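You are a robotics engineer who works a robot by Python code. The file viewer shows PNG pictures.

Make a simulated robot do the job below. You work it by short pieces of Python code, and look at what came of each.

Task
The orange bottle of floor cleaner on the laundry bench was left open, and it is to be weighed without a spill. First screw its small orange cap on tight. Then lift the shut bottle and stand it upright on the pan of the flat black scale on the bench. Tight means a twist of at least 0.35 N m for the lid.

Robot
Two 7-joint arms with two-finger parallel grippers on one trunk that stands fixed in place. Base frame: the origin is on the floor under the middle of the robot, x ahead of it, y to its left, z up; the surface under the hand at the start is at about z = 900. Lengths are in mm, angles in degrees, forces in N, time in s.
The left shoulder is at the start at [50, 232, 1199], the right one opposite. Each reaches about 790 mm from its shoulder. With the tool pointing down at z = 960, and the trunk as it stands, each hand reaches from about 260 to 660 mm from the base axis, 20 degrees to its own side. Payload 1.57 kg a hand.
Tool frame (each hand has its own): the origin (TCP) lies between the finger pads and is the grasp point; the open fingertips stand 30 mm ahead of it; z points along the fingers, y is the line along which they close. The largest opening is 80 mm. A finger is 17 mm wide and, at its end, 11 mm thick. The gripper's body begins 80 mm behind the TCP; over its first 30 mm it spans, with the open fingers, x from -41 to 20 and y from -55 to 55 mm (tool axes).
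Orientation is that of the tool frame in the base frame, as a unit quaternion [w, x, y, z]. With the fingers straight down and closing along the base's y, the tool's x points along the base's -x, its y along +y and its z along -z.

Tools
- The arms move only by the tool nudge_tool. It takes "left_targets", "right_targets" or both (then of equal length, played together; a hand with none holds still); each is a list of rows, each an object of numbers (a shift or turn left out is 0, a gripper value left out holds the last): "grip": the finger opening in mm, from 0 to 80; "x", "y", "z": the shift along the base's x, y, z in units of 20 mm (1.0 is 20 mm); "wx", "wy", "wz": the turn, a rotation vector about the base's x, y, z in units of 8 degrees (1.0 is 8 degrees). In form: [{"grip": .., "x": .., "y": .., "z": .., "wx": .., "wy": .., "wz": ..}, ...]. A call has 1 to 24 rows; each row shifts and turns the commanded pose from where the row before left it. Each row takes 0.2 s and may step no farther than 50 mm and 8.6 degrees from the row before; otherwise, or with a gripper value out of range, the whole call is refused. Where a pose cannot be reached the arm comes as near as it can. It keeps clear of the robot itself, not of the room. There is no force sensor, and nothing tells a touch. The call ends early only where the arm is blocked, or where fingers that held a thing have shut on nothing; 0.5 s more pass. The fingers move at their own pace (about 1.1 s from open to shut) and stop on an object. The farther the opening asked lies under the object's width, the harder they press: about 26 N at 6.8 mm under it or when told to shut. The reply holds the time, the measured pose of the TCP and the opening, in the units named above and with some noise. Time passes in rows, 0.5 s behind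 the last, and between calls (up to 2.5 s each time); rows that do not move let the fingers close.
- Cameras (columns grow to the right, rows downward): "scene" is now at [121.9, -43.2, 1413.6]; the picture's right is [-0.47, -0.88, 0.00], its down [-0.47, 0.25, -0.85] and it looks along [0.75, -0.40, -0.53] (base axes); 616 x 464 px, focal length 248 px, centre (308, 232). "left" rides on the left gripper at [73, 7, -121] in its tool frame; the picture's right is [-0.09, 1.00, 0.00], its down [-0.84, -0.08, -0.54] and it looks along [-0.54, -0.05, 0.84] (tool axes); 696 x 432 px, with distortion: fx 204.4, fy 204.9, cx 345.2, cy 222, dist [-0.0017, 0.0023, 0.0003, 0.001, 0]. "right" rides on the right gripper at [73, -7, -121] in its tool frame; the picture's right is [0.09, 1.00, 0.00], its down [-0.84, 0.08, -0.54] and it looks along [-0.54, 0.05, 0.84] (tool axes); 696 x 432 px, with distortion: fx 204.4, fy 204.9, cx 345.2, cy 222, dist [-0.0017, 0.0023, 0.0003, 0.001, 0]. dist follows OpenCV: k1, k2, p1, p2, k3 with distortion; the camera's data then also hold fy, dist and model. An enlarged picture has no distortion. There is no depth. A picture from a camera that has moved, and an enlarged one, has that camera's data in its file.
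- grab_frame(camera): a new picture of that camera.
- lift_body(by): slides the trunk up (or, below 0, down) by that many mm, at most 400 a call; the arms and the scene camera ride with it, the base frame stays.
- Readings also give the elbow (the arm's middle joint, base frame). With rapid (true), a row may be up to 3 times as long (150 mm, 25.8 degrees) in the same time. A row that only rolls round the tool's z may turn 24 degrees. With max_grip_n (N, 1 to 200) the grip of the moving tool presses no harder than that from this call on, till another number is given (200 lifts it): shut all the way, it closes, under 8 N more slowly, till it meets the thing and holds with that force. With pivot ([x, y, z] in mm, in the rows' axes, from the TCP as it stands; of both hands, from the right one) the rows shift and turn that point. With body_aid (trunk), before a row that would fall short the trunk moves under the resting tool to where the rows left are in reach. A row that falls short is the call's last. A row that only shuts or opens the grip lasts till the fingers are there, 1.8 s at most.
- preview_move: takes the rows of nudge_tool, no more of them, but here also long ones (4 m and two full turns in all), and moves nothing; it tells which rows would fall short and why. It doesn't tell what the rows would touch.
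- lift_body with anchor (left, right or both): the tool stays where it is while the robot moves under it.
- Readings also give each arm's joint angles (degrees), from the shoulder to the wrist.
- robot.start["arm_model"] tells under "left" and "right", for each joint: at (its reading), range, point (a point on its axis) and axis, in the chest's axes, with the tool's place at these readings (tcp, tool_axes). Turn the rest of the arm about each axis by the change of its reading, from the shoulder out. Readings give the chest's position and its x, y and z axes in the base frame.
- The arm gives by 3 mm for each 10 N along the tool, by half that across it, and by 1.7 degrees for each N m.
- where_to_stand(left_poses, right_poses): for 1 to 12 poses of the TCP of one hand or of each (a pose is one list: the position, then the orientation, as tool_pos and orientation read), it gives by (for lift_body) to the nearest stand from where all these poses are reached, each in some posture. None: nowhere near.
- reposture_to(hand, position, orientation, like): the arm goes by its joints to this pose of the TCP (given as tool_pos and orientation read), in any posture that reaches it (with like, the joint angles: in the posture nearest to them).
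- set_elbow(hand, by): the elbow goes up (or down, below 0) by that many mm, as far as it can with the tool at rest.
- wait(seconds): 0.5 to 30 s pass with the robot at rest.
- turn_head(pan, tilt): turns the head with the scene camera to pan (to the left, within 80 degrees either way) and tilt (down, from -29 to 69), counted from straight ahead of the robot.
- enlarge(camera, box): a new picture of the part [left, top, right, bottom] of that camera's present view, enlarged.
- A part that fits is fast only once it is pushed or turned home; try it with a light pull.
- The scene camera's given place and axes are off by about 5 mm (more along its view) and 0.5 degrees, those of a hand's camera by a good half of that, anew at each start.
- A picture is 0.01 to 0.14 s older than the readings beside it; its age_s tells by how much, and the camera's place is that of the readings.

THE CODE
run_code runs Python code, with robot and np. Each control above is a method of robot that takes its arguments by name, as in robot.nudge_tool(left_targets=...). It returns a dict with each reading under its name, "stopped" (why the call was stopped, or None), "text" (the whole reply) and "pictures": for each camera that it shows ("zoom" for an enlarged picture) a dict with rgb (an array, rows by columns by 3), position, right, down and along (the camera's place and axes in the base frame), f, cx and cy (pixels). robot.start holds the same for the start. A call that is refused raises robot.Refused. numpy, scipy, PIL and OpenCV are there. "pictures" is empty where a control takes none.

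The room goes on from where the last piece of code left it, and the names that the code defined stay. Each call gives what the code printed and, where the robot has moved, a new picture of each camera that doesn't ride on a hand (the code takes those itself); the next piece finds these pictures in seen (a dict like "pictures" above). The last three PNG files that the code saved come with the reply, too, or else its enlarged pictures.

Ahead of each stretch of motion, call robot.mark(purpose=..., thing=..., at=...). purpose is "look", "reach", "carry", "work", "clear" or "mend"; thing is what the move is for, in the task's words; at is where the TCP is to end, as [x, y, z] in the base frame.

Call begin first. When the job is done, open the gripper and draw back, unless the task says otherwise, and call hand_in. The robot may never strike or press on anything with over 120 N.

Request:
begin()

```text
The code runs in /workdir/runs/start0.
clock: 0.0
left_tool_pos: [346.5, -27.3, 1319.4]
left_orientation: [0.0, 0.0, 1.0, 0.001]
left_grip_width: 80.0
left_joint angles: [131.4, 0.3, -79.0, 63.6, 125.6, -115.2, 75.7]
left_elbow: [265.1, 213.3, 1397.0]
right_tool_pos: [251.9, -324.0, 1375.0]
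right_orientation: [0.001, 0.0, 1.0, 0.001]
right_grip_width: 79.8
right_joint angles: [13.7, 146.7, 19.6, 88.1, -28.0, 115.2, -163.1]
right_elbow: [11.3, -386.8, 1445.2]
trunk travel left (down, up): [-368.0, 75.0]
chest position: [0.6, 0.2, 1199.3]
chest axes: [[1.0, 0.0, 0.0], [0.0, 1.0, 0.0], [0.0, 0.0, 1.0]]
head pan, tilt: [-27.8, 31.8]
at 0 s; pictures: scene
```

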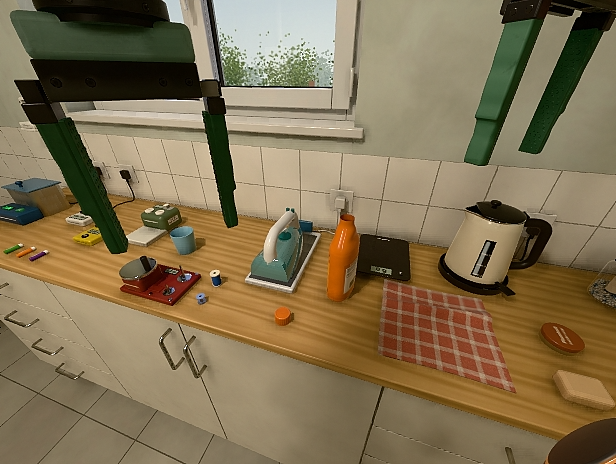

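```python
import json
from PIL import Image
s=robot.start
print({k:v for k,v in s.items() if k not in('pictures','text')})
p=s['pictures']['scene']
print({k:v for k,v in p.items() if k!='rgb'})
z=robot.enlarge(camera='scene',box=[250,190,430,340])
Z0=z['pictures']['zoom']
print({k:v for k,v in Z0.items() if k!='rgb'}, Z0['rgb'].shape)
Image.fromarray(Z0['rgb']).save('z0.png')
L0=robot.grab_frame(camera='left')['pictures']['left']
R0=robot.grab_frame(camera='right')['pictures']['right']
Image.fromarray(L0['rgb']).save('l0.png');Image.fromarray(R0['rgb']).save('r0.png')
print({k:v for k,v in L0.items() if k!='rgb'})
print({k:v for k,v in R0.items() if k!='rgb'})
```

```text
{'stopped': None, 'clock': 0.0, 'left_tool_pos': [346.5, -27.3, 1319.4], 'left_orientation': [0.0, 0.0, 1.0, 0.001], 'left_grip_width': 80.0, 'left_joint angles': [131.4, 0.3, -79.0, 63.6, 125.6, -115.2, 75.7], 'left_elbow': [265.1, 213.3, 1397.0], 'right_tool_pos': [251.9, -324.0, 1375.0], 'right_orientation': [0.001, 0.0, 1.0, 0.001], 'right_grip_width': 79.8, 'right_joint angles': [13.7, 146.7, 19.6, 88.1, -28.0, 115.2, -163.1], 'right_elbow': [11.3, -386.8, 1445.2], 'trunk travel left (down, up)': [-368.0, 75.0], 'chest position': [0.6, 0.2, 1199.3], 'chest axes': [[1.0, 0.0, 0.0], [0.0, 1.0, 0.0], [0.0, 0.0, 1.0]], 'head pan, tilt': [-27.8, 31.8], 'arm_model': {'left': {'at': [131.39, 0.27, -78.95, 63.62, 125.62, -115.17, 75.75], 'range': [[-66.0, 170.0], [-23.0, 147.0], [-147.0, 147.0], [2.0, 144.0], [-164.0, 164.0], [-115.0, 115.0], [-172.0, 172.0]], 'point': [[50.0, 167.7, 0.0], [50.0, 232.1, 0.0], [116.3, 232.5, 58.4], [268.5, 213.8, 197.7], [303.3, 142.6, 247.0], [346.5, -27.4, 329.4], [346.5, -27.4, 274.4]], 'axis': [[0.0, -1.0, 0.0], [-0.6612, 0.0, 0.7502], [-0.7502, -0.0047, -0.6612], [0.6496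, -0.1916, -0.7357], [-0.2229, 0.8772, -0.4253], [-0.9692, -0.2462, 0.0], [0.0, 0.0, 1.0]], 'slides': [False, False, False, False, False, False, False], 'tcp': [346.5, -27.3, 119.4], 'tool_axes': [[-1.0, 0.0, 0.0], [0.0, 1.0, 0.0], [0.0, 0.0, -1.0]]}, 'right': {'at': [13.68, 146.68, 19.61, 88.09, -27.96, 115.16, -163.15], 'range': [[-66.0, 170.0], [-23.0, 147.0], [-147.0, 147.0], [2.0, 144.0], [-164.0, 164.0], [-115.0, 115.0], [-172.0, 172.0]], 'point': [[50.0, -167.7, 0.0], [50.0, -232.1, 0.0], [32.5, -280.6, 71.7], [9.2, -388.3, 247.1], [83.6, -375.5, 302.2], [251.1, -324.8, 385.3], [251.3, -324.7, 330.3]], 'axis': [[0.0, -1.0, 0.0], [-0.9716, 0.0, -0.2364], [-0.1976, -0.5493, 0.8119], [-0.4485, 0.7871, 0.4234], [0.8646, 0.262, 0.4288], [-0.29, 0.957, -0.0001], [0.0038, 0.0011, -1.0]], 'slides': [False, False, False, False, False, False, False], 'tcp': [251.9, -324.5, 175.3], 'tool_axes': [[-1.0, 0.0, -0.0038], [0.0, 1.0, 0.0011], [0.0038, 0.0011, -1.0]]}}}
{'position': array([ 121.9,  -43.2, 1413.6]), 'right': array([-0.467 , -0.8842,  0.    ]), 'down': array([-0.466 ,  0.2461, -0.8499]), 'along': array([ 0.7515, -0.3969, -0.527 ]), 'f': 247.7, 'cx': 308.0, 'cy': 232.0, 'age_s': 0.051}
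{'position': array([ 121.9,  -43.2, 1413.6]), 'right': array([-0.467 , -0.8842,  0.    ]), 'down': array([-0.466 ,  0.2461, -0.8499]), 'along': array([ 0.7515, -0.3969, -0.527 ]), 'f': 766.2, 'cx': 209.0, 'cy': 129.9, 'age_s': 0.051} (464, 616, 3)
{'position': array([ 273.8,  -22. , 1440.4]), 'right': array([ 0.0925,  0.9958, -0.0012]), 'down': array([ 0.8366, -0.077 ,  0.5424]), 'along': array([ 0.54  , -0.0511, -0.8402]), 'f': 204.4, 'cx': 345.2, 'cy': 222.0, 'fy': 204.9, 'dist': array([-0.0017,  0.0023,  0.0003,  0.001 ,  0.    ]), 'model': 'radial', 'age_s': 0.046}
{'position': array([ 179.8, -330.7, 1496.8]), 'right': array([-9.150e-02,  9.958e-01,  8.000e-04]), 'down': array([0.835 , 0.0762, 0.5449]), 'along': array([ 0.5425,  0.0505, -0.8385]), 'f': 204.4, 'cx': 345.2, 'cy': 222.0, 'fy': 204.9, 'dist': array([-0.0017,  0.0023,  0.0003,  0.001 ,  0.    ]), 'model': 'radial', 'age_s': 0.056}
at 0 s; pictures: z0.png, l0.png, r0.png
```

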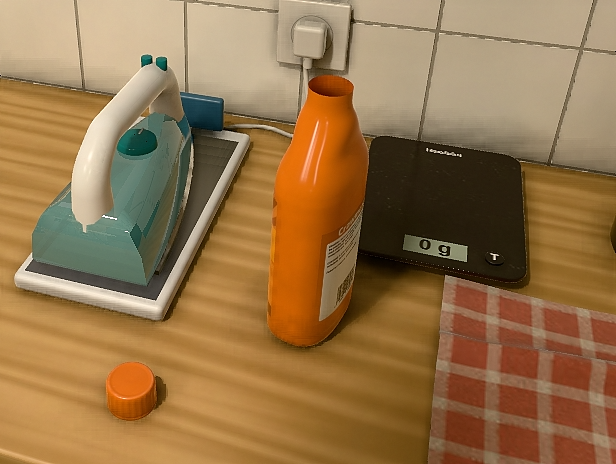

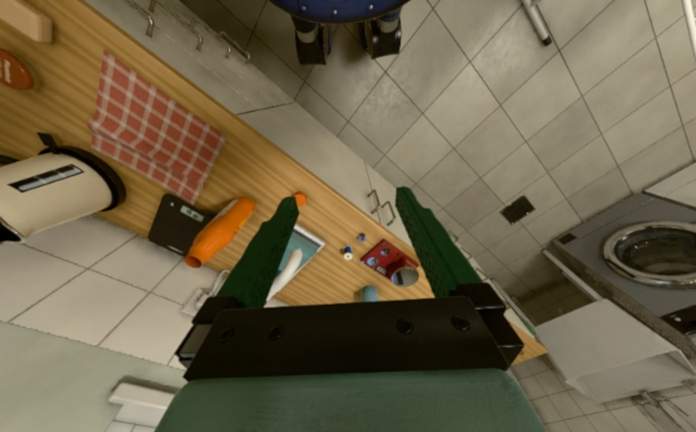

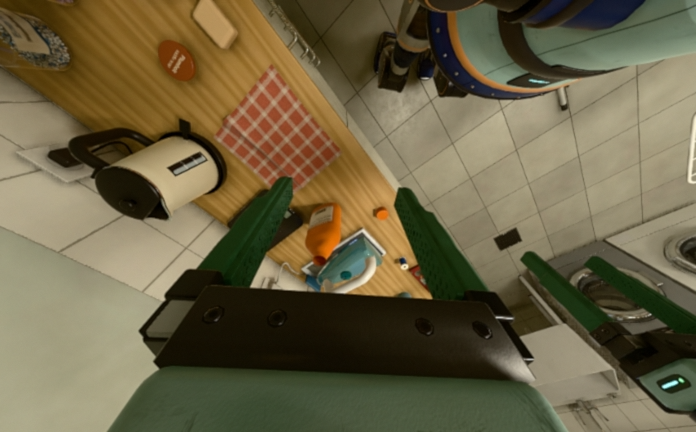

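```python
def zoom(cam,box,name=None):
    P=robot.enlarge(camera=cam,box=box)['pictures']['zoom']
    if name: Image.fromarray(P['rgb']).save(name)
    print(name,P['rgb'].shape,{k:v for k,v in P.items() if k in('f','cx','cy','position','along')})
    return P
ZS=zoom('scene',[290,205,390,305],'zs.png')
ZL=zoom('left',[140,170,320,290],'zl.png')
ZR=zoom('right',[280,180,410,280],'zr.png')
```

```text
zs.png (464, 616, 3) {'position': array([ 121.9,  -43.2, 1413.6]), 'along': array([ 0.7515, -0.3969, -0.527 ]), 'f': 1149.3, 'cx': 159.5, 'cy': 125.3}
zl.png (434, 696, 3) {'position': array([ 273.8,  -22. , 1440.4]), 'along': array([ 0.54  , -0.0511, -0.8402]), 'f': 740.2, 'cx': 766.0, 'cy': 188.3}
zr.png (434, 696, 3) {'position': array([ 179.8, -330.7, 1496.8]), 'along': array([ 0.5425,  0.0505, -0.8385]), 'f': 888.9, 'cx': 348.9, 'cy': 182.2}
at 0 s; pictures: zs.png, zl.png, zr.png
```

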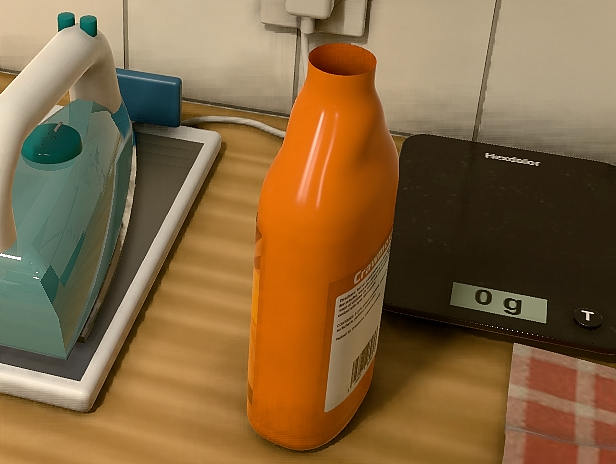

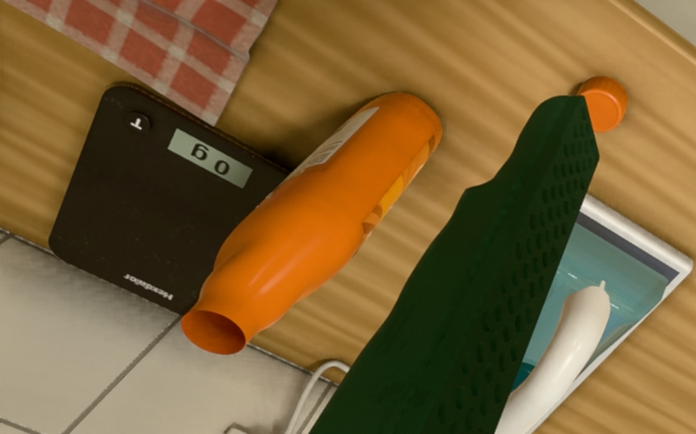

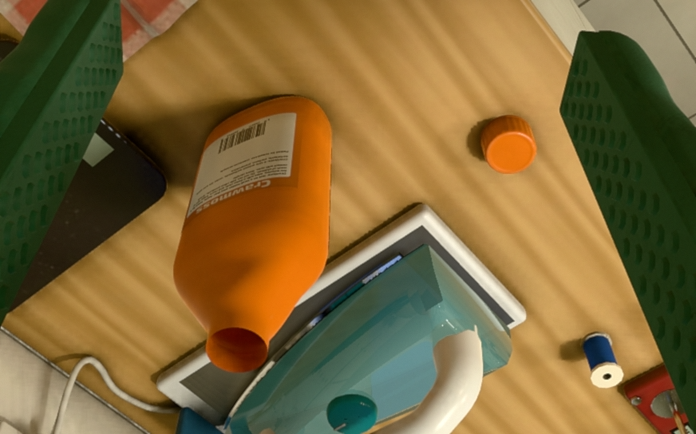

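```python
def ray(P,u,v):
    d=P['along']+P['right']*(u-P['cx'])/P['f']+P['down']*(v-P['cy'])/P.get('fy',P['f'])
    return np.array(P['position'],float),d/np.linalg.norm(d)
def tri(*obs):
    A=np.zeros((3,3));b=np.zeros(3);R=[]
    for P,u,v in obs:
        o,d=ray(P,u,v);M=np.eye(3)-np.outer(d,d);A+=M;b+=M@o;R.append((o,M))
    x=np.linalg.solve(A,b)
    return x.round(1),[round(float(np.linalg.norm(M@(x-o))),1) for o,M in R]
def onz(P,u,v,z):
    o,d=ray(P,u,v);return (o+d*(z-o[2])/d[2]).round(1)
def proj(P,X):
    d=np.array(X,float)-P['position'];z=d@P['along']
    return np.stack([P['cx']+P['f']*(d@P['right'])/z,P['cy']+P.get('fy',P['f'])*(d@P['down'])/z],-1)
print('mouth',tri((ZS,342,59),(ZL,213,332),(ZR,237,350)))
print('captop',tri((Z0,131,380),(ZL,600,110),(ZR,511,153)))
print('iron base corner',tri((Z0,161,312),(ZR,423,207)))
print('iron base corner2',tri((Z0,17,279),(ZR,524,315),(ZL,691,265)))
print('T',tri((ZS,588,316),(ZL,137,125)))
print('disp',tri((ZS,452,283),(ZL,245,188)),tri((ZS,548,299),(ZL,167,149)))
CS=zoom('scene',[258,297,308,337],'cs.png')
CR=zoom('right',[356,196,406,230],'cr.png')
MS=zoom('scene',[322,202,372,242],'ms.png')
```

```text
mouth (array([ 534.4, -361.7, 1133.8]), [3.7, 4.1, 2.7])
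captop (array([ 517.7, -177.7,  922.8]), [3.9, 4.9, 3.5])
iron base corner (array([ 572.8, -234.9,  920.3]), [1.9, 1.9])
iron base corner2 (array([ 684.5, -131.9,  913.2]), [3.5, 3.2, 4.4])
T (array([ 521.8, -590.1,  878.3]), [1.9, 1.9])
disp (array([ 590.2, -525.5,  882. ]), [2.5, 2.5]) (array([ 545.2, -574.2,  881.8]), [2.4, 2.4])
cs.png (464, 616, 3) {'position': array([ 121.9,  -43.2, 1413.6]), 'along': array([ 0.7515, -0.3969, -0.527 ]), 'f': 2873.4, 'cx': 598.0, 'cy': -754.0}
cr.png (434, 696, 3) {'position': array([ 179.8, -330.7, 1496.8]), 'along': array([ 0.5425,  0.0505, -0.8385]), 'f': 2615.5, 'cx': -109.8, 'cy': 331.8}
ms.png (464, 616, 3) {'position': array([ 121.9,  -43.2, 1413.6]), 'along': array([ 0.7515, -0.3969, -0.527 ]), 'f': 2873.4, 'cx': -144.4, 'cy': 348.0}
at 0 s; pictures: cs.png, cr.png, ms.png
```

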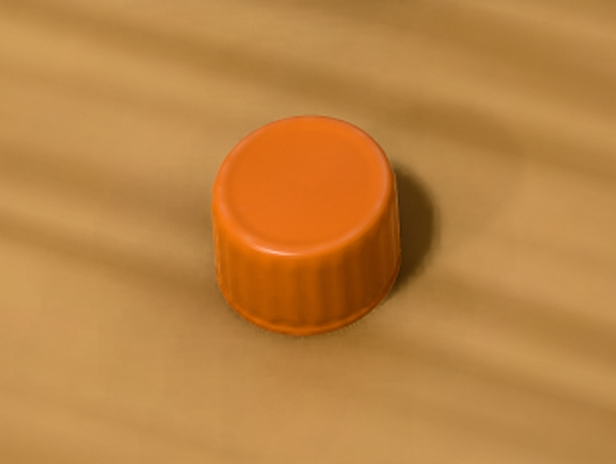

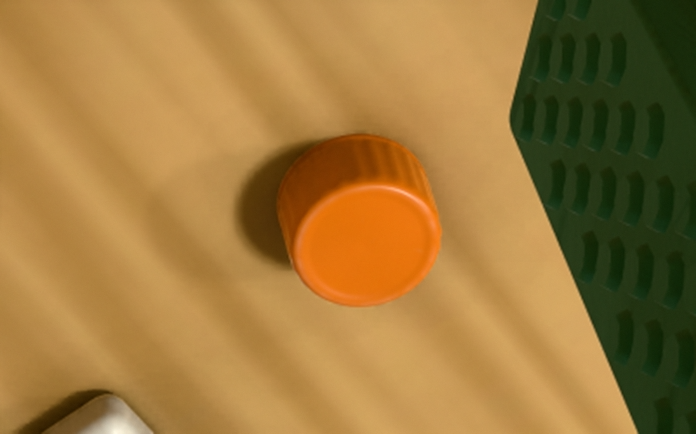

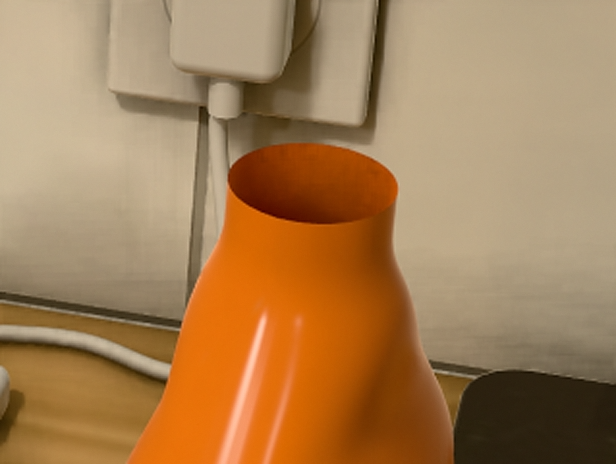

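```python
import cv2
def zq(cam,box):
    return robot.enlarge(camera=cam,box=box)['pictures']['zoom']
def mosaic(cam,x0,y0,x1,y1,w,h):
    out=[]
    for y in range(y0,y1,h-8):
        for x in range(x0,x1,w-8):
            W,H=(616,464) if cam=='scene' else (696,432)
            xx=min(x,W-w);yy=min(y,H-h)
            out.append(zq(cam,[xx,yy,xx+w,yy+h]))
    return out
MOS={'s':mosaic('scene',90,190,610,420,160,120),'l':mosaic('left',0,0,430,310,176,110),'r':mosaic('right',110,0,440,305,176,110)}
def ortho(Ps,z,xr=(200,900),yr=(-900,150),res=1.0):
    xs=np.arange(xr[1],xr[0],-res);ys=np.arange(yr[1],yr[0],-res)
    X,Y=np.meshgrid(xs,ys,indexing='ij');pts=np.stack([X,Y,np.full_like(X,z)],-1)
    out=np.zeros(X.shape+(3,),np.uint8)
    for P in Ps:
        uv=proj(P,pts).astype(np.float32);h,w=P['rgb'].shape[:2]
        m=(uv[...,0]>1)&(uv[...,0]<w-2)&(uv[...,1]>1)&(uv[...,1]<h-2)&(((pts-P['position'])@P['along'])>0)
        im=cv2.remap(P['rgb'],uv[...,0]-.5,uv[...,1]-.5,cv2.INTER_LINEAR)
        out[m]=im[m]
    return out
O={k:ortho(v,900) for k,v in MOS.items()}
for k in O: Image.fromarray(O[k]).save(f'o_{k}.png')
```

```text
at 0 s; pictures: o_s.png, o_l.png, o_r.png
```

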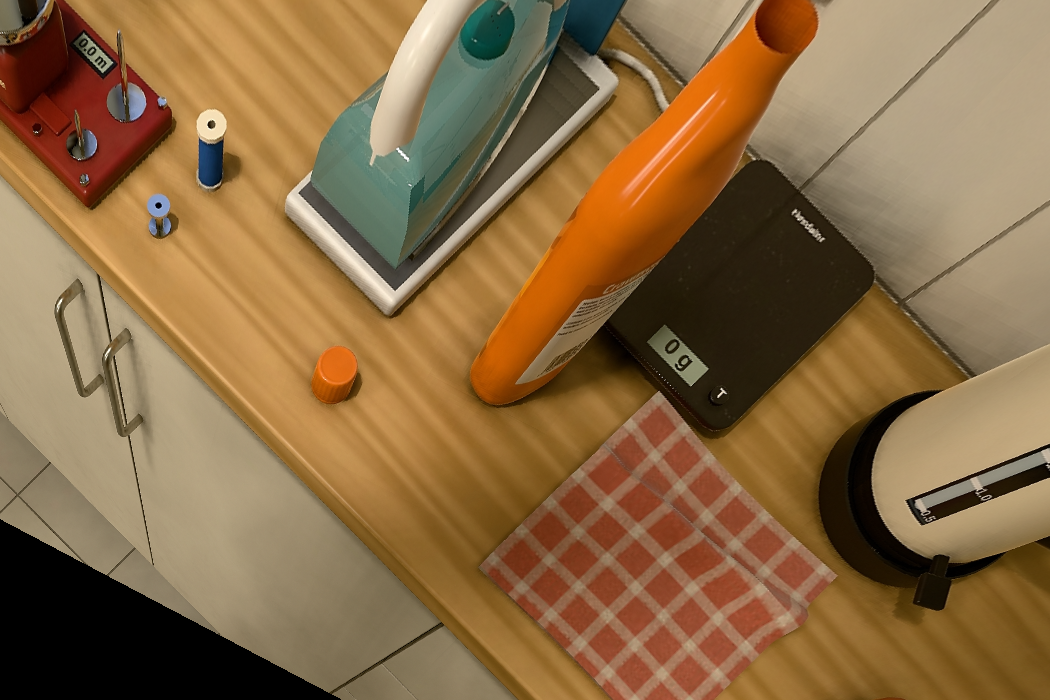

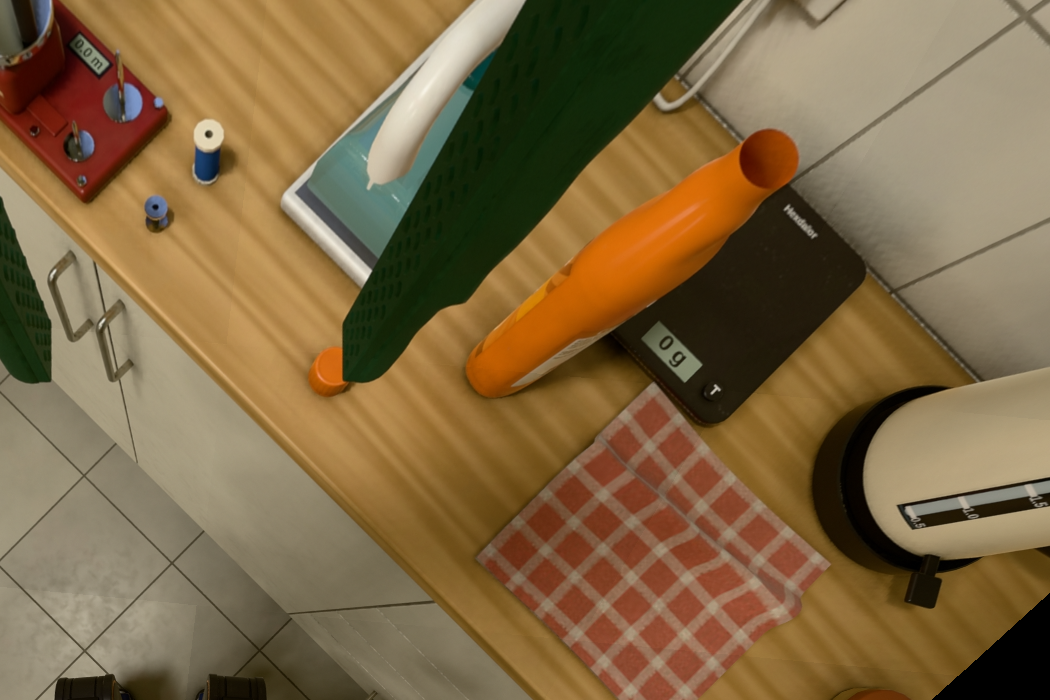

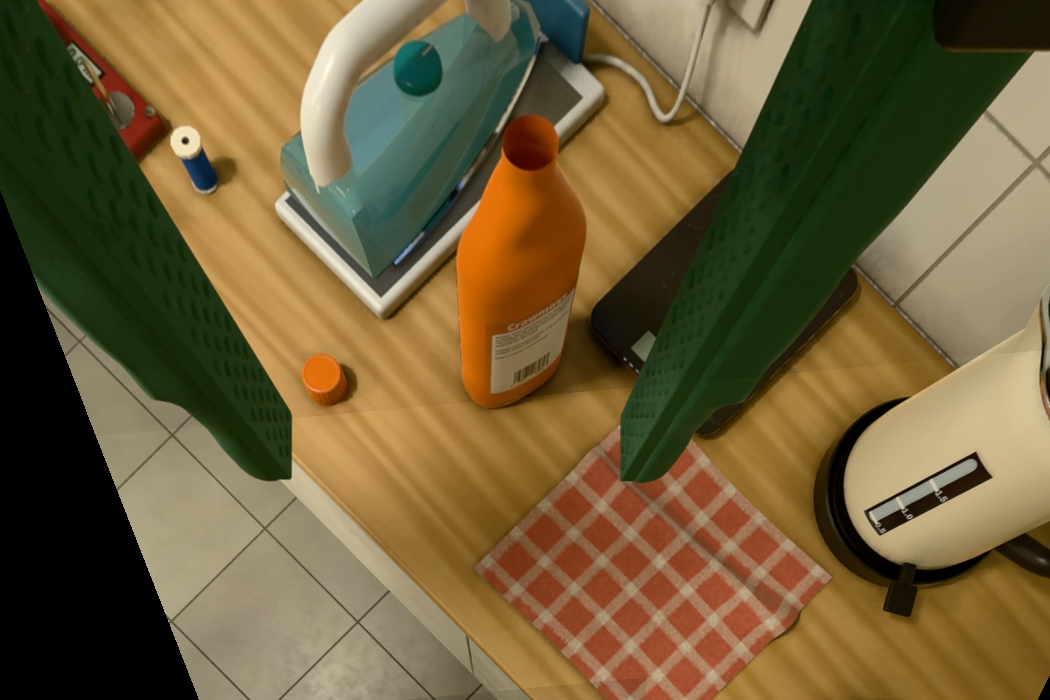

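```python
from scipy.spatial.transform import Rotation as Rot
from scipy.optimize import least_squares
sift=cv2.SIFT_create(contrastThreshold=0.02)
KP={k:sift.detectAndCompute(cv2.cvtColor(O[k],cv2.COLOR_RGB2GRAY),None) for k in O}
C={k:np.array(MOS[k][0]['position'],float) for k in MOS}
def o2w(p): return np.array([900-p[1],150-p[0],900.])
M=[]
for a,b in(('s','l'),('s','r'),('l','r')):
    m=cv2.BFMatcher().knnMatch(KP[a][1],KP[b][1],k=2);n=0
    for x,y in m:
        if x.distance<0.75*y.distance:
            pa=np.array(KP[a][0][x.queryIdx].pt);pb=np.array(KP[b][0][x.trainIdx].pt)
            if np.linalg.norm(pa-pb)<28: M.append((a,o2w(pa)-C[a],b,o2w(pb)-C[b]));n+=1
    print(a,b,n)
man=[dict(s=ray(MS,313.5,183)[1],l=ray(ZL,213.5,332)[1],r=ray(ZR,237,350)[1]),
 dict(s=ray(CS,306,185)[1],r=ray(CR,366,244)[1]),
 {k:o2w(v)-C[k] for k,v in dict(s=(211,124),l=(208,134),r=(185,141)).items()},
 {k:o2w(v)-C[k] for k,v in dict(s=(373,163),l=(369,188),r=(319,190)).items()}]
def unit(v): return np.array(v,float)/np.linalg.norm(v)
tracks=[{a:unit(da),b:unit(db)} for a,da,b,db in M]+[{k:unit(v) for k,v in t.items()} for t in man]
ks=['s','l','r']
cloth=np.array([[490,569],[660,402],[825,577],[690,700],[610,700]],np.float32)
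def oncloth(t):
    k=list(t)[0];X=C[k]+t[k]*(900-C[k][2])/t[k][2]
    return cv2.pointPolygonTest(cloth,(float(150-X[1]),float(900-X[0])),False)>0
flat=[oncloth(t) for t in tracks];print(sum(flat))
def solve(t,Rs,Cs):
    A=np.zeros((3,3));b=np.zeros(3);Ms=[]
    for k,d in t.items():
        d=Rs[k]@d;Mm=np.eye(3)-np.outer(d,d);A+=Mm;b+=Mm@Cs[k];Ms.append((Mm,Cs[k]))
    return A,b,Ms
def unpack(p): return {k:Rot.from_rotvec(np.radians(p[6*i:6*i+3])).as_matrix() for i,k in enumerate(ks)},{k:C[k]+p[6*i+3:6*i+6] for i,k in enumerate(ks)}
sig=np.array([.35]*3+[3.5]*3+([.22]*3+[2]*3)*2+[4])
def res(p):
    Rs,Cs=unpack(p);r=[]
    for t,f in zip(tracks,flat):
        A,b,Ms=solve(t,Rs,Cs)
        if f: A[2,2]+=.2;b[2]+=.2*(902+p[18])
        X=np.linalg.solve(A,b)
        e=np.concatenate([Mm@(X-c) for Mm,c in Ms]+([[np.sqrt(.2)*(X[2]-902-p[18])]] if f else []))/0.5
        n=np.linalg.norm(e);r+=list(e*np.sqrt(4*np.log1p(n*n/4))/max(n,1e-9))
    return np.concatenate([r,p/sig])
sol=least_squares(res,np.zeros(19));print(sol.x.round(2),sol.cost)
Rs,Cs=unpack(sol.x)
for t in tracks[-4:]:
    A,b,Ms=solve(t,Rs,Cs);X=np.linalg.solve(A,b);print(X.round(1),[round(np.linalg.norm(Mm@(X-c)),2) for Mm,c in Ms])
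def fix(P,k):
    Q=dict(P);Q['position']=np.array(P['position'])+Cs[k]-C[k]
    for a in('right','down','along'):Q[a]=Rs[k]@P[a]
    return Q
```

```text
s l 404
s r 295
l r 303
746
[ 0.08  0.15  0.15  2.81 -1.41 -0.75 -0.07  0.44 -0.32 -4.22 -0.69  1.45
 -0.01  0.04  0.05  3.3   1.16 -2.89  6.76] 438.3095371725178
[ 526.9 -358.5 1137.8] [np.float64(0.29), np.float64(0.42), np.float64(0.14)]
[ 510.3 -178.6  930.2] [np.float64(0.28), np.float64(0.28)]
[712.5 -58.6 948. ] [np.float64(0.6), np.float64(0.19), np.float64(0.52)]
[ 634.1 -191.5  985. ] [np.float64(0.48), np.float64(0.67), np.float64(0.25)]
at 0 s; pictures: none, as the robot has not moved
```

```python
FS,FL,FR=fix(ZS,'s'),fix(ZL,'l'),fix(ZR,'r')
def bottle_pts(p,zs=None):
    x,y,h,a,b,n,z0=p
    t=np.linspace(0,2*np.pi,120,endpoint=False)
    u=a*np.sign(np.cos(t))*abs(np.cos(t))**(2/n);v=b*np.sign(np.sin(t))*abs(np.sin(t))**(2/n)
    c,s_=np.cos(np.radians(h)),np.sin(np.radians(h))
    return [np.stack([x+c*u-s_*v,y+s_*u+c*v,np.full_like(u,z)],-1) for z in (zs or [z0,z0+150])]
sil=[(FS,[(247,410),(250,340),(254,260),(257,215),(398,190),(391,260),(379,340),(373,385),(350,425),(325,445),(300,451),(270,442),(252,427)]),
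(FL,[(378,96),(340,128),(290,176),(250,213),(398,91),(425,103),(441,125),(438,146),(410,185),(375,230)]),
(FR,[(331,130),(330,180),(328,240),(204,145),(191,195),(178,250),(220,123),(250,106),(290,95),(318,103)])]
def r2(p):
    r=[]
    pts=np.vstack(bottle_pts(p))
    for P,S in sil:
        uv=proj(P,pts);from scipy.spatial import ConvexHull
        eq=ConvexHull(uv).equations
        for q in S: r.append((eq[:,:2]@np.array(q)+eq[:,2]).max())
    return np.array(r)
so=least_squares(r2,[527,-358,-57,45,26,2.5,908],diff_step=1e-4);print(so.x.round(1),so.fun.round(1))
for nm,P in(('a',FS),('b',FL),('c',FR)):
    im=P['rgb'].copy()
    for ring in bottle_pts(so.x,[so.x[6],950,1000,1030,1060]):
        cv2.polylines(im,[proj(P,ring).round().astype(np.int32)],True,(0,0,255),1)
    Image.fromarray(im).save(nm+'.png')
# cap and mouth sizes
FC=fix(CS,'s');d=(np.array([510.3,-178.6,930])-FC['position'])@FC['along'];print('cap dia',184*d/FC['f'])
FM=fix(MS,'s');d=(np.array([527,-358.5,1138])-FM['position'])@FM['along'];print('mouth dia',169*d/FM['f'])
t=np.linspace(0,2*np.pi,100)
for z,r in((930,18),(928,19),(906,19.5),(903,19.5)):
    uv=proj(FC,np.stack([510.3+r*np.cos(t),-178.6+r*np.sin(t),z+0*t],-1));print(z,r,uv.min(0).round(),uv.max(0).round())
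```

```text
[ 527.4 -359.   -59.    49.1   31.3    2.6  911. ] [-1.  -0.1  0.4 -0.1 -0.5  1.9  0.7  1.2  0.6 -0.6  0.3  0.5 -0.9  0.1
 -1.2 -1.5 -0.7  0.5  0.  -1.1 -0.4  1.1  0.9 -0.2  0.2  0.1  0.5  0.2
 -1.4 -0.8  0.1  0.   1.1]
cap dia 38.30175812425395
mouth dia 33.610585308791556
930 18 [220. 119.] [393. 258.]
928 19 [216. 121.] [399. 269.]
906 19.5 [221. 189.] [405. 341.]
903 19.5 [222. 198.] [405. 351.]
at 0 s; pictures: a.png, b.png, c.png
```

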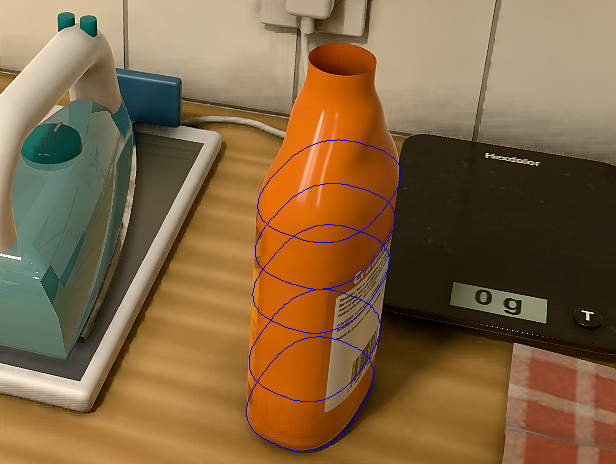

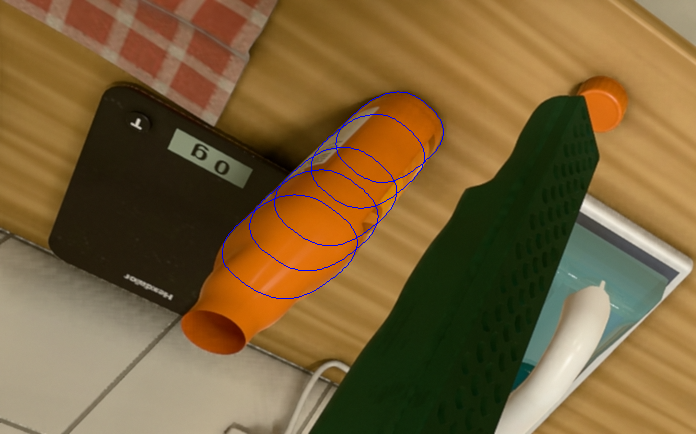

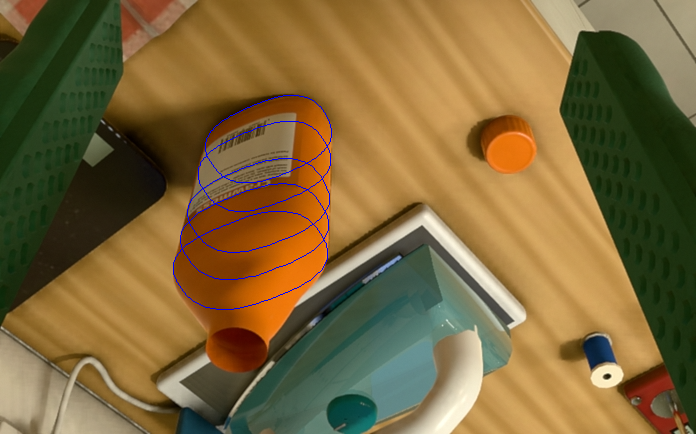

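```python
AM=robot.start['arm_model']
def fk(h,q,chest=(0.6,0.2,1199.3),pts=False):
    m=AM[h];R=np.eye(3);t=np.zeros(3);P=[]
    for i in range(7):
        p=np.array(m['point'][i]);P.append(R@p+t+chest)
        Ri=Rot.from_rotvec(unit(m['axis'][i])*np.radians(q[i]-m['at'][i])).as_matrix()
        t=t+R@(p-Ri@p);R=R@Ri
    o=(R@np.array(m['tcp'])+t+chest,R@np.array(m['tool_axes']).T)
    return o+(np.array(P),) if pts else o
def ik(h,p,Rt,q0,chest=(0.6,0.2,1199.3),w=0.02):
    lo,hi=np.array(AM[h]['range']).T;q0=np.clip(q0,lo+.1,hi-.1)
    def f(q):
        pp,RR=fk(h,q,chest)
        return np.concatenate([pp-p,3*np.degrees(Rot.from_matrix(RR@Rt.T).as_rotvec()),w*(q-q0)])
    s=least_squares(f,q0,bounds=(lo,hi));return s.x,np.linalg.norm(s.fun[:6])
def Rside(head,pitch,up=False):
    h,p=np.radians([head,pitch]);z=np.array([np.cos(h)*np.cos(p),np.sin(h)*np.cos(p),-np.sin(p)]);y=np.array([-np.sin(h),np.cos(h),0])
    if up:y=-y
    return np.stack([np.cross(y,z),y,z],1)
def Rdown(yaw): return Rside(yaw,90)
def quat(R): q=Rot.from_matrix(R).as_quat();return [float(q[3]),float(q[0]),float(q[1]),float(q[2])]
def q2R(q): return Rot.from_quat([q[1],q[2],q[3],q[0]]).as_matrix()
np.set_printoptions(suppress=True,precision=2,linewidth=160)
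qL=np.array(AM['left']['at']);qR=np.array(AM['right']['at'])
def follow(h,q,p1,R1,chest=(0.6,0.2,1199.3),n=15,show=False):
    p0,R0=fk(h,q,chest);rv=Rot.from_matrix(R1@R0.T).as_rotvec();em=0
    for s in np.linspace(0,1,n+1)[1:]:
        q,e=ik(h,p0+s*(np.array(p1)-p0),Rot.from_rotvec(rv*s).as_matrix()@R0,q,chest);em=max(em,e)
        if show:print(q.round(),round(e,1))
    return q,em,e
B=np.array([527.4,-359,0]);u=np.array([np.cos(np.radians(-59)),np.sin(np.radians(-59)),0])
for pitch,z in((10,1020),(15,1010),(20,1000),(25,1000)):
  for up in(False,True):
    q,em,e=follow('left',qL,B-12*u+[0,0,z],Rside(-59,pitch,up))
    print('L',pitch,z,up,q.round(),round(em,1),round(e,1),fk('left',q,pts=True)[2][[3,5]].round().tolist())
for yaw in(-60,-30,0,30):
    q,em,e=follow('right',qR,[510,-179,940],Rdown(yaw));print('Rcap',yaw,q.round(),round(em,1),round(e,1),fk('right',q,pts=True)[2][3].round())
    q,em,e=follow('right',q,[527,-359,1152],Rdown(yaw));print('Rmouth',yaw,q.round(),round(em,1),round(e,1),fk('right',q,pts=True)[2][3].round())
```

```text
L 10 1020 False [ 69. -23. -90.  45.  -7. -10.  79.] 13.1 13.1 [[296.0, 99.0, 1103.0], [411.0, -159.0, 1058.0]]
L 10 1020 True [ 70. -23. -93.  45. 164.  10.  91.] 13.3 13.3 [[298.0, 99.0, 1108.0], [411.0, -158.0, 1056.0]]
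L 15 1010 False [ 70. -23. -90.  46.  17. -12.  56.] 15.6 15.6 [[297.0, 99.0, 1107.0], [412.0, -159.0, 1064.0]]
L 15 1010 True [  74.  -23. -101.   45.  164.   10.  102.] 19.2 19.2 [[303.0, 99.0, 1124.0], [414.0, -155.0, 1054.0]]
L 20 1000 False [ 70. -23. -90.  46.  33. -15.  41.] 19.6 19.6 [[299.0, 99.0, 1111.0], [414.0, -160.0, 1070.0]]
L 20 1000 True [ 67. -23. -82.  41.  72. -13. 172.] 28.4 28.4 [[294.0, 99.0, 1098.0], [436.0, -147.0, 1064.0]]
L 25 1000 False [ 72. -23. -90.  46.  44. -19.  33.] 23.4 23.4 [[302.0, 99.0, 1120.0], [416.0, -161.0, 1084.0]]
L 25 1000 True [ 70. -23. -84.  41.  76. -17. 172.] 32.7 32.7 [[298.0, 99.0, 1110.0], [440.0, -147.0, 1078.0]]
Rcap -60 [-66. 147.  46.  93. -69.  54. -73.] 30.5 30.5 [ 289. -380. 1290.]
Rmouth -60 [ -52.  141.   50.   61.  -58.   93. -107.] 0.0 0.0 [ 246. -405. 1337.]
Rcap -30 [ -66.  147.   46.   93.  -69.   54. -103.] 30.5 30.5 [ 289. -380. 1290.]
Rmouth -30 [ -52.  141.   50.   61.  -58.   93. -137.] 0.0 0.0 [ 246. -405. 1337.]
Rcap 0 [ -66.  147.   46.   93.  -69.   54. -133.] 30.5 30.5 [ 289. -380. 1290.]
Rmouth 0 [ -52.  141.   50.   61.  -58.   93. -167.] 0.0 0.0 [ 246. -405. 1337.]
Rcap 30 [ -66.  147.   46.   93.  -69.   54. -163.] 30.5 30.5 [ 289. -380. 1290.]
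Rmouth 30 [ -66.  131.   83.   77.  -83.  101. -172.] 44.7 44.7 [ 240. -443. 1281.]
at 0 s; pictures: none, as the robot has not moved
```

```python
for dz in(-40,-60,-80,-100):
    ch=(0.6,0.2,1199.3+dz);print('== trunk',dz)
    for back in(10,15,20):
        o=[]
        for pitch,z in((5,1040),(10,1040),(10,1025),(15,1025),(15,1040)):
            q,e=ik('left',B-back*u+[0,0,z],Rside(-59,pitch),np.array([75,-22,-90,45,0,-5,75.]),ch)
            o.append((pitch,z,round(float(e),1),round(float(q[1]),1)))
        print(' L back',back,o)
    q,em,e=follow('right',qR,[510,-179,940],Rdown(0),ch);print(' Rcap',q.round(),round(em,1),round(e,1),fk('right',q,ch,pts=True)[2][3].round())
    q,em,e=follow('right',q,[527,-359,1182],Rdown(-20),ch);print(' Rhover',q.round(),round(em,1),round(e,1),fk('right',q,ch,pts=True)[2][3].round())
    q,em,e=follow('right',q,[527,-359,1154],Rdown(-20),ch);print(' Rmouth',q.round(),round(em,1),round(e,1),fk('right',q,ch,pts=True)[2][3].round())
def pose(p,R): return [float(v) for v in p]+quat(R)
for back in(10,15,20,25):
    r=robot.where_to_stand(left_poses=[pose(B-back*u+[0,0,1035],Rside(-59,10))]*3,right_poses=[pose([510,-179,940],Rdown(0)),pose([527,-359,1182],Rdown(0)),pose([527,-359,1154],Rdown(0))])
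    print(back,r['text'])
```

```text
== trunk -40
 L back 10 [(5, 1040, 7.3, -23.0), (10, 1040, 7.9, -23.0), (10, 1025, 9.3, -23.0), (15, 1025, 11.3, -23.0), (15, 1040, 10.2, -23.0)]
 L back 15 [(5, 1040, 2.5, -23.0), (10, 1040, 3.1, -23.0), (10, 1025, 4.4, -23.0), (15, 1025, 6.6, -23.0), (15, 1040, 5.5, -23.0)]
 L back 20 [(5, 1040, 0.0, -22.5), (10, 1040, 0.0, -22.6), (10, 1025, 0.0, -22.9), (15, 1025, 1.8, -23.0), (15, 1040, 0.8, -23.0)]
 Rcap [ -66.  147.   53.   90.  -69.   63. -134.] 19.4 19.4 [ 289. -379. 1252.]
 Rhover [ -50.  146.   54.   48.  -59.  104. -152.] 0.0 0.0 [ 253. -381. 1314.]
 Rmouth [ -51.  144.   54.   54.  -59.  100. -149.] 0.0 0.0 [ 249. -394. 1306.]
== trunk -60
 L back 10 [(5, 1040, 5.5, -23.0), (10, 1040, 6.4, -23.0), (10, 1025, 7.5, -23.0), (15, 1025, 9.9, -23.0), (15, 1040, 9.1, -23.0)]
 L back 15 [(5, 1040, 0.6, -23.0), (10, 1040, 1.7, -23.0), (10, 1025, 2.7, -23.0), (15, 1025, 5.2, -23.0), (15, 1040, 4.4, -23.0)]
 L back 20 [(5, 1040, 0.0, -21.9), (10, 1040, 0.0, -22.2), (10, 1025, 0.0, -22.5), (15, 1025, 0.5, -23.0), (15, 1040, 0.1, -23.0)]
 Rcap [ -66.  147.   57.   88.  -69.   68. -134.] 15.2 15.2 [ 289. -378. 1233.]
 Rhover [ -54.  147.   67.   43.  -68.  111. -152.] 0.0 0.0 [ 263. -377. 1285.]
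 Rmouth [ -55.  143.   67.   50.  -68.  107. -149.] 0.0 0.0 [ 258. -393. 1274.]
== trunk -80
 L back 10 [(5, 1040, 4.1, -23.0), (10, 1040, 5.4, -23.0), (10, 1025, 6.1, -23.0), (15, 1025, 8.9, -23.0), (15, 1040, 8.4, -23.0)]
 L back 15 [(5, 1040, 0.0, -22.8), (10, 1040, 0.6, -23.0), (10, 1025, 1.4, -23.0), (15, 1025, 4.2, -23.0), (15, 1040, 3.7, -23.0)]
 L back 20 [(5, 1040, 0.0, -21.4), (10, 1040, 0.0, -22.0), (10, 1025, 0.0, -22.2), (15, 1025, 0.1, -23.0), (15, 1040, 0.1, -23.0)]
 Rcap [ -66.  147.   60.   87.  -69.   73. -134.] 11.9 11.9 [ 289. -378. 1214.]
 Rhover [ -56.  147.   78.   41.  -77.  115. -152.] 4.6 4.6 [ 266. -376. 1260.]
 Rmouth [ -58.  145.   78.   45.  -76.  113. -150.] 0.0 0.0 [ 267. -386. 1248.]
== trunk -100
 L back 10 [(5, 1040, 3.1, -23.0), (10, 1040, 4.8, -23.0), (10, 1025, 5.2, -23.0), (15, 1025, 8.3, -23.0), (15, 1040, 8.1, -23.0)]
 L back 15 [(5, 1040, 0.0, -22.5), (10, 1040, 0.1, -23.0), (10, 1025, 0.5, -23.0), (15, 1025, 3.6, -23.0), (15, 1040, 3.5, -23.0)]
 L back 20 [(5, 1040, 0.0, -21.2), (10, 1040, 0.0, -21.9), (10, 1025, 0.0, -22.0), (15, 1025, 0.1, -23.0), (15, 1040, 0.1, -23.0)]
 Rcap [ -66.  147.   63.   85.  -69.   77. -134.] 9.5 9.5 [ 289. -377. 1196.]
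 Rhover [ -54.  147.   78.   41.  -76.  115. -152.] 11.8 11.8 [ 260. -376. 1249.]
 Rmouth [ -57.  147.   79.   41.  -77.  115. -152.] 1.9 1.9 [ 269. -376. 1237.]
10 by: None
15 by: None
20 by: None
25 by: 0.0
at 0 s; pictures: scene
```

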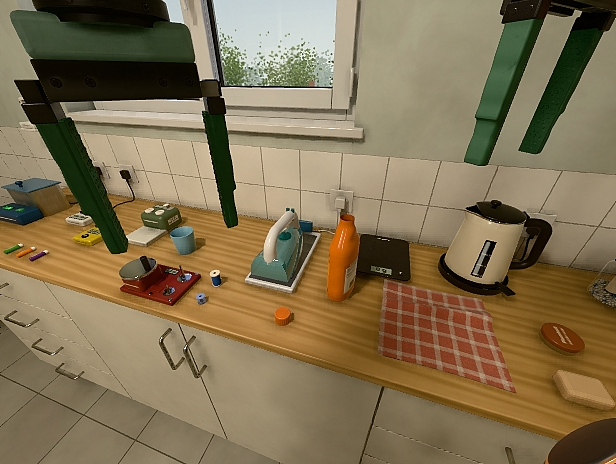

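```python
ST={k:v for k,v in robot.start.items() if k not in('pictures','arm_model')}
CMD={'left':(np.array([346.5,-27.3,1319.0]),Rdown(0)),'right':(np.array([251.9,-324.2,1375.0]),Rdown(0))}
def row(p0,R0,p1,R1,g=None):
    d=(np.array(p1,float)-p0)/20;w=np.degrees(Rot.from_matrix(R1@R0.T).as_rotvec())/8
    r=dict(zip(('x','y','z','wx','wy','wz'),[round(float(v),4) for v in(*d,*w)]))
    if g is not None:r['grip']=round(float(g),1)
    return r
def rows(h,poses,start=None):
    p0,R0=start or CMD[h];out=[]
    for ps in poses:
        out.append(row(p0,R0,*ps));p0,R0=np.array(ps[0],float),ps[1]
    return out
print(robot.preview_move(right_targets=rows('right',[([490,-190,1060],Rdown(0)),([510,-179,940],Rdown(0))]))['text'])
for back in(20,25,30):
    print(back,robot.preview_move(left_targets=rows('left',[(B-130*u+[0,0,1055],Rside(-59,10)),(B-back*u+[0,0,1035],Rside(-59,10))]))['text'])
rng=np.random.default_rng(0);lo,hi=np.array(AM['right']['range']).T
for i in range(24):
    q,e=ik('right',np.array([510,-179,940.]),Rdown(0),rng.uniform(lo,hi),(0.6,0.2,1159.3))
    if e<.5:print(q.round(),fk('right',q,(0.6,0.2,1159.3),pts=True)[2][3].round())
```

```text
right hand would fall short: row 2 (row 2: joint 1, 2 at its end (1 is at the shoulder); short by 87.0 mm and 0.0 degrees; another posture of the arm reaches the last pose; with body_aid the robot looks for a place from which the rows are in reach)
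20 left hand would fall short: row 2 (row 2: joint 2 at its end (1 is at the shoulder); short by 5.0 mm and 0.0 degrees; the last pose is in reach with the trunk moved by -100.0 mm; with body_aid the robot looks for a place from which the rows are in reach)
25 every row is in reach
30 every row is in reach
[  61.   24.  -45.   82. -124.  115. -140.] [ 299. -337. 1039.]
[  79.   33.  -75.   82. -101.   98. -132.] [ 305. -375. 1115.]
[ 100.   33. -107.   82.  -80.   80. -132.] [ 306. -374. 1197.]
[  61.   24.  -45.   82.   57. -115.   40.] [ 299. -337. 1040.]
[  61.   24.  -45.   82.   57. -115.   40.] [ 299. -337. 1040.]
[  66.   27.  -54.   82.   64. -110.   44.] [ 301. -353. 1061.]
[  62.   24.  -45.   82.   57. -115.   41.] [ 299. -338. 1040.]
[  61.   24.  -45.   82.   56. -115.   40.] [ 299. -337. 1039.]
[  88.   34.  -88.   82.  -92.   90. -132.] [ 306. -379. 1149.]
[  61.   24.  -45.   82.   57. -115.   40.] [ 299. -337. 1039.]
at 0 s; pictures: scene
```

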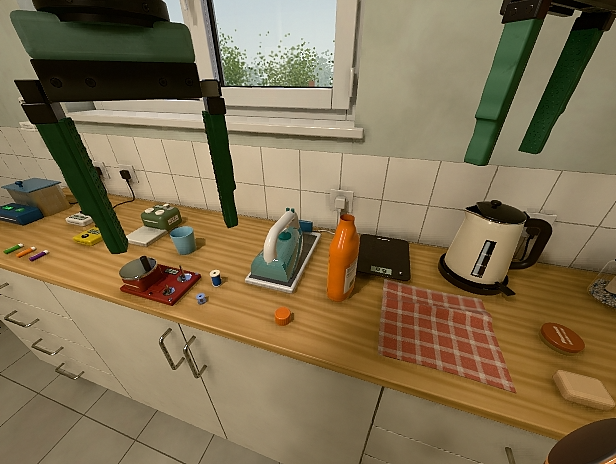

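```python
ch=(0.6,0.2,1199.3-55)
for tgt in([480,-190,1200],[490,-185,1170]):
  for like in([130,20,-130,60,-40,105,-140],[125,30,-120,60,-55,105,-140],[140,10,-145,60,-30,105,-140]):
    q,e=ik('right',np.array(tgt,float),Rdown(0),np.array(like,float),ch);print(tgt,q.round(),round(e,1),fk('right',q,ch,pts=True)[2][3].round())
    print('   path',[fk('right',qR+s*(q-qR),ch)[0].round().tolist() for s in(.2,.4,.6,.8)])
    q2,em,e=follow('right',q,[510,-179,940],Rdown(0),ch);print('   Rcap',q2.round(),round(em,1),fk('right',q2,ch,pts=True)[2][3].round())
    q2,em,e=follow('right',q2,[527,-359,1182],Rdown(0),ch);print('   Rhover',q2.round(),round(em,1),fk('right',q2,ch,pts=True)[2][3].round())
```

```text
[480, -190, 1200] [ 140.   23. -125.   66.  -45.   99. -147.] 0.0 [ 239. -330. 1349.]
   path [[240.0, -451.0, 1262.0], [311.0, -455.0, 1167.0], [406.0, -348.0, 1132.0], [455.0, -229.0, 1147.0]]
   Rcap [ 118.   24. -134.   82.  -58.   65. -139.] 0.0 [ 300. -339. 1260.]
   Rhover [ 127.   33. -117.   44.  -65.  109. -172.] 0.0 [ 260. -378. 1292.]
[480, -190, 1200] [ 134.   26. -113.   66.  -54.  104. -143.] 0.0 [ 253. -343. 1328.]
   path [[238.0, -451.0, 1266.0], [302.0, -466.0, 1172.0], [398.0, -372.0, 1132.0], [455.0, -252.0, 1148.0]]
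   Rcap [ 111.   29. -122.   82.  -68.   72. -135.] 0.0 [ 303. -359. 1230.]
   Rhover [ 127.   33. -116.   44.  -65.  109. -172.] 0.0 [ 260. -378. 1292.]
[480, -190, 1200] [ 146.   18. -139.   66.  -34.   94. -153.] 0.0 [ 223. -308. 1372.]
   path [[243.0, -449.0, 1256.0], [322.0, -438.0, 1161.0], [413.0, -315.0, 1132.0], [453.0, -200.0, 1142.0]]
   Rcap [ 124.   17. -147.   82.  -44.   58. -146.] 0.0 [ 296. -308. 1289.]
   Rhover [ 127.   33. -117.   44.  -65.  109. -172.] 0.1 [ 260. -378. 1293.]
[490, -185, 1170] [ 137.   23. -126.   69.  -46.   95. -146.] 0.0 [ 248. -331. 1340.]
   path [[244.0, -450.0, 1259.0], [316.0, -452.0, 1160.0], [411.0, -342.0, 1120.0], [460.0, -221.0, 1126.0]]
   Rcap [ 118.   24. -134.   82.  -58.   65. -139.] 0.0 [ 300. -339. 1260.]
   Rhover [ 127.   33. -117.   44.  -65.  109. -172.] 0.0 [ 260. -378. 1292.]
[490, -185, 1170] [ 131.   26. -113.   69.  -55.  100. -142.] 0.0 [ 261. -345. 1317.]
   path [[242.0, -451.0, 1263.0], [307.0, -464.0, 1165.0], [403.0, -368.0, 1119.0], [461.0, -246.0, 1127.0]]
   Rcap [ 111.   29. -122.   82.  -68.   72. -135.] 0.0 [ 303. -359. 1230.]
   Rhover [ 127.   33. -116.   44.  -65.  109. -172.] 0.0 [ 260. -378. 1292.]
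[490, -185, 1170] [ 143.   17. -140.   69.  -35.   90. -152.] 0.0 [ 233. -308. 1364.]
   path [[247.0, -449.0, 1253.0], [327.0, -435.0, 1155.0], [418.0, -308.0, 1120.0], [457.0, -190.0, 1121.0]]
   Rcap [ 124.   17. -147.   82.  -44.   58. -146.] 0.0 [ 296. -308. 1289.]
   Rhover [ 127.   33. -117.   44.  -65.  109. -172.] 0.1 [ 260. -378. 1293.]
at 0 s; pictures: none, as the robot has not moved
```

```python
def upd(r,show=True):
    global ST
    ST={k:v for k,v in r.items() if k!='pictures'}
    if show: print(r['text'])
    return r
robot.mark(purpose='reach',thing='small orange cap',at=[510,-179,940])
r=upd(robot.reposture_to(hand='right',position=[480,-195,1245],orientation=quat(Rdown(-10)),like=[138,23,-124,66,-46,99,-137]))
CMD['right']=(np.array([480,-195,1245.]),Rdown(-10))
R1=robot.grab_frame(camera='right')['pictures']['right'];Image.fromarray(R1['rgb']).save('r1.png')
```

```text
clock: 5.7
left_tool_pos: [346.6, -27.1, 1319.4]
left_orientation: [0.0, 0.0, 1.0, 0.001]
left_grip_width: 80.0
left_joint angles: [131.5, 0.3, -79.3, 63.7, 125.9, -115.0, 75.6]
left_elbow: [267.3, 215.1, 1397.8]
right_tool_pos: [480.0, -196.2, 1244.0]
right_orientation: [0.001, 0.086, 0.996, -0.001]
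right_grip_width: 79.8
right_joint angles: [138.3, 24.7, -123.0, 68.5, -47.7, 99.0, -135.8]
right_elbow: [241.8, -340.0, 1396.7]
trunk travel left (down, up): [-368.0, 75.0]
chest position: [0.6, 0.2, 1199.5]
chest axes: [[1.0, 0.0, 0.0], [0.0, 1.0, 0.0], [0.0, 0.0, 1.0]]
head pan, tilt: [-27.8, 31.8]
at 6 s; pictures: scene, r1.png
```

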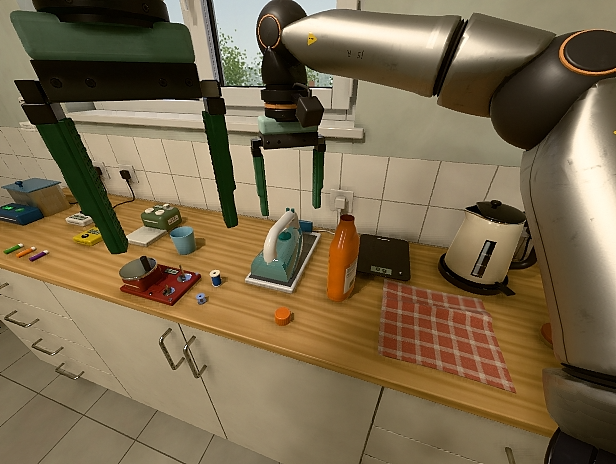

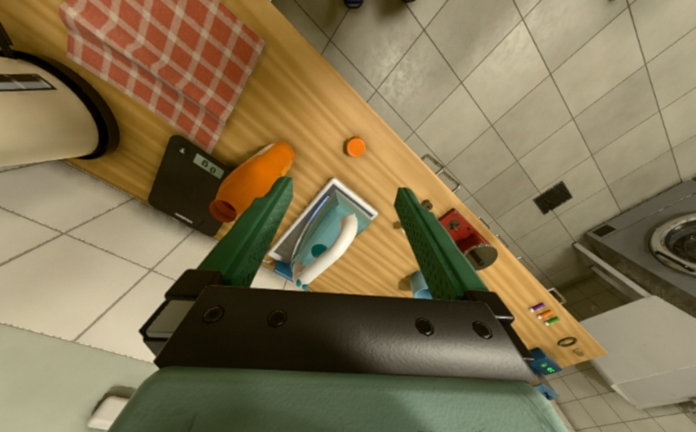

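```python
MOS['r1']=mosaic('right',50,0,480,300,176,110)
STS={'r1':dict(ST)}
CR1=zq('right',[316,123,396,173]);MR1=zq('right',[184,186,264,236])
ML0=zq('left',[160,236,240,286]);MR0=zq('right',[280,236,360,286]) if False else ZR
Image.fromarray(CR1['rgb']).save('a.png');Image.fromarray(MR1['rgb']).save('b.png')
O['r1']=ortho(MOS['r1'],900);Image.fromarray(O['r1']).save('c.png')
print(proj(CR1,[510.3,-178.6,930.2]),proj(MR1,[526.9,-358.5,1137.8]))
```

```text
[333.51 214.63] [330.48 217.73]
at 6 s; pictures: a.png, b.png, c.png
```

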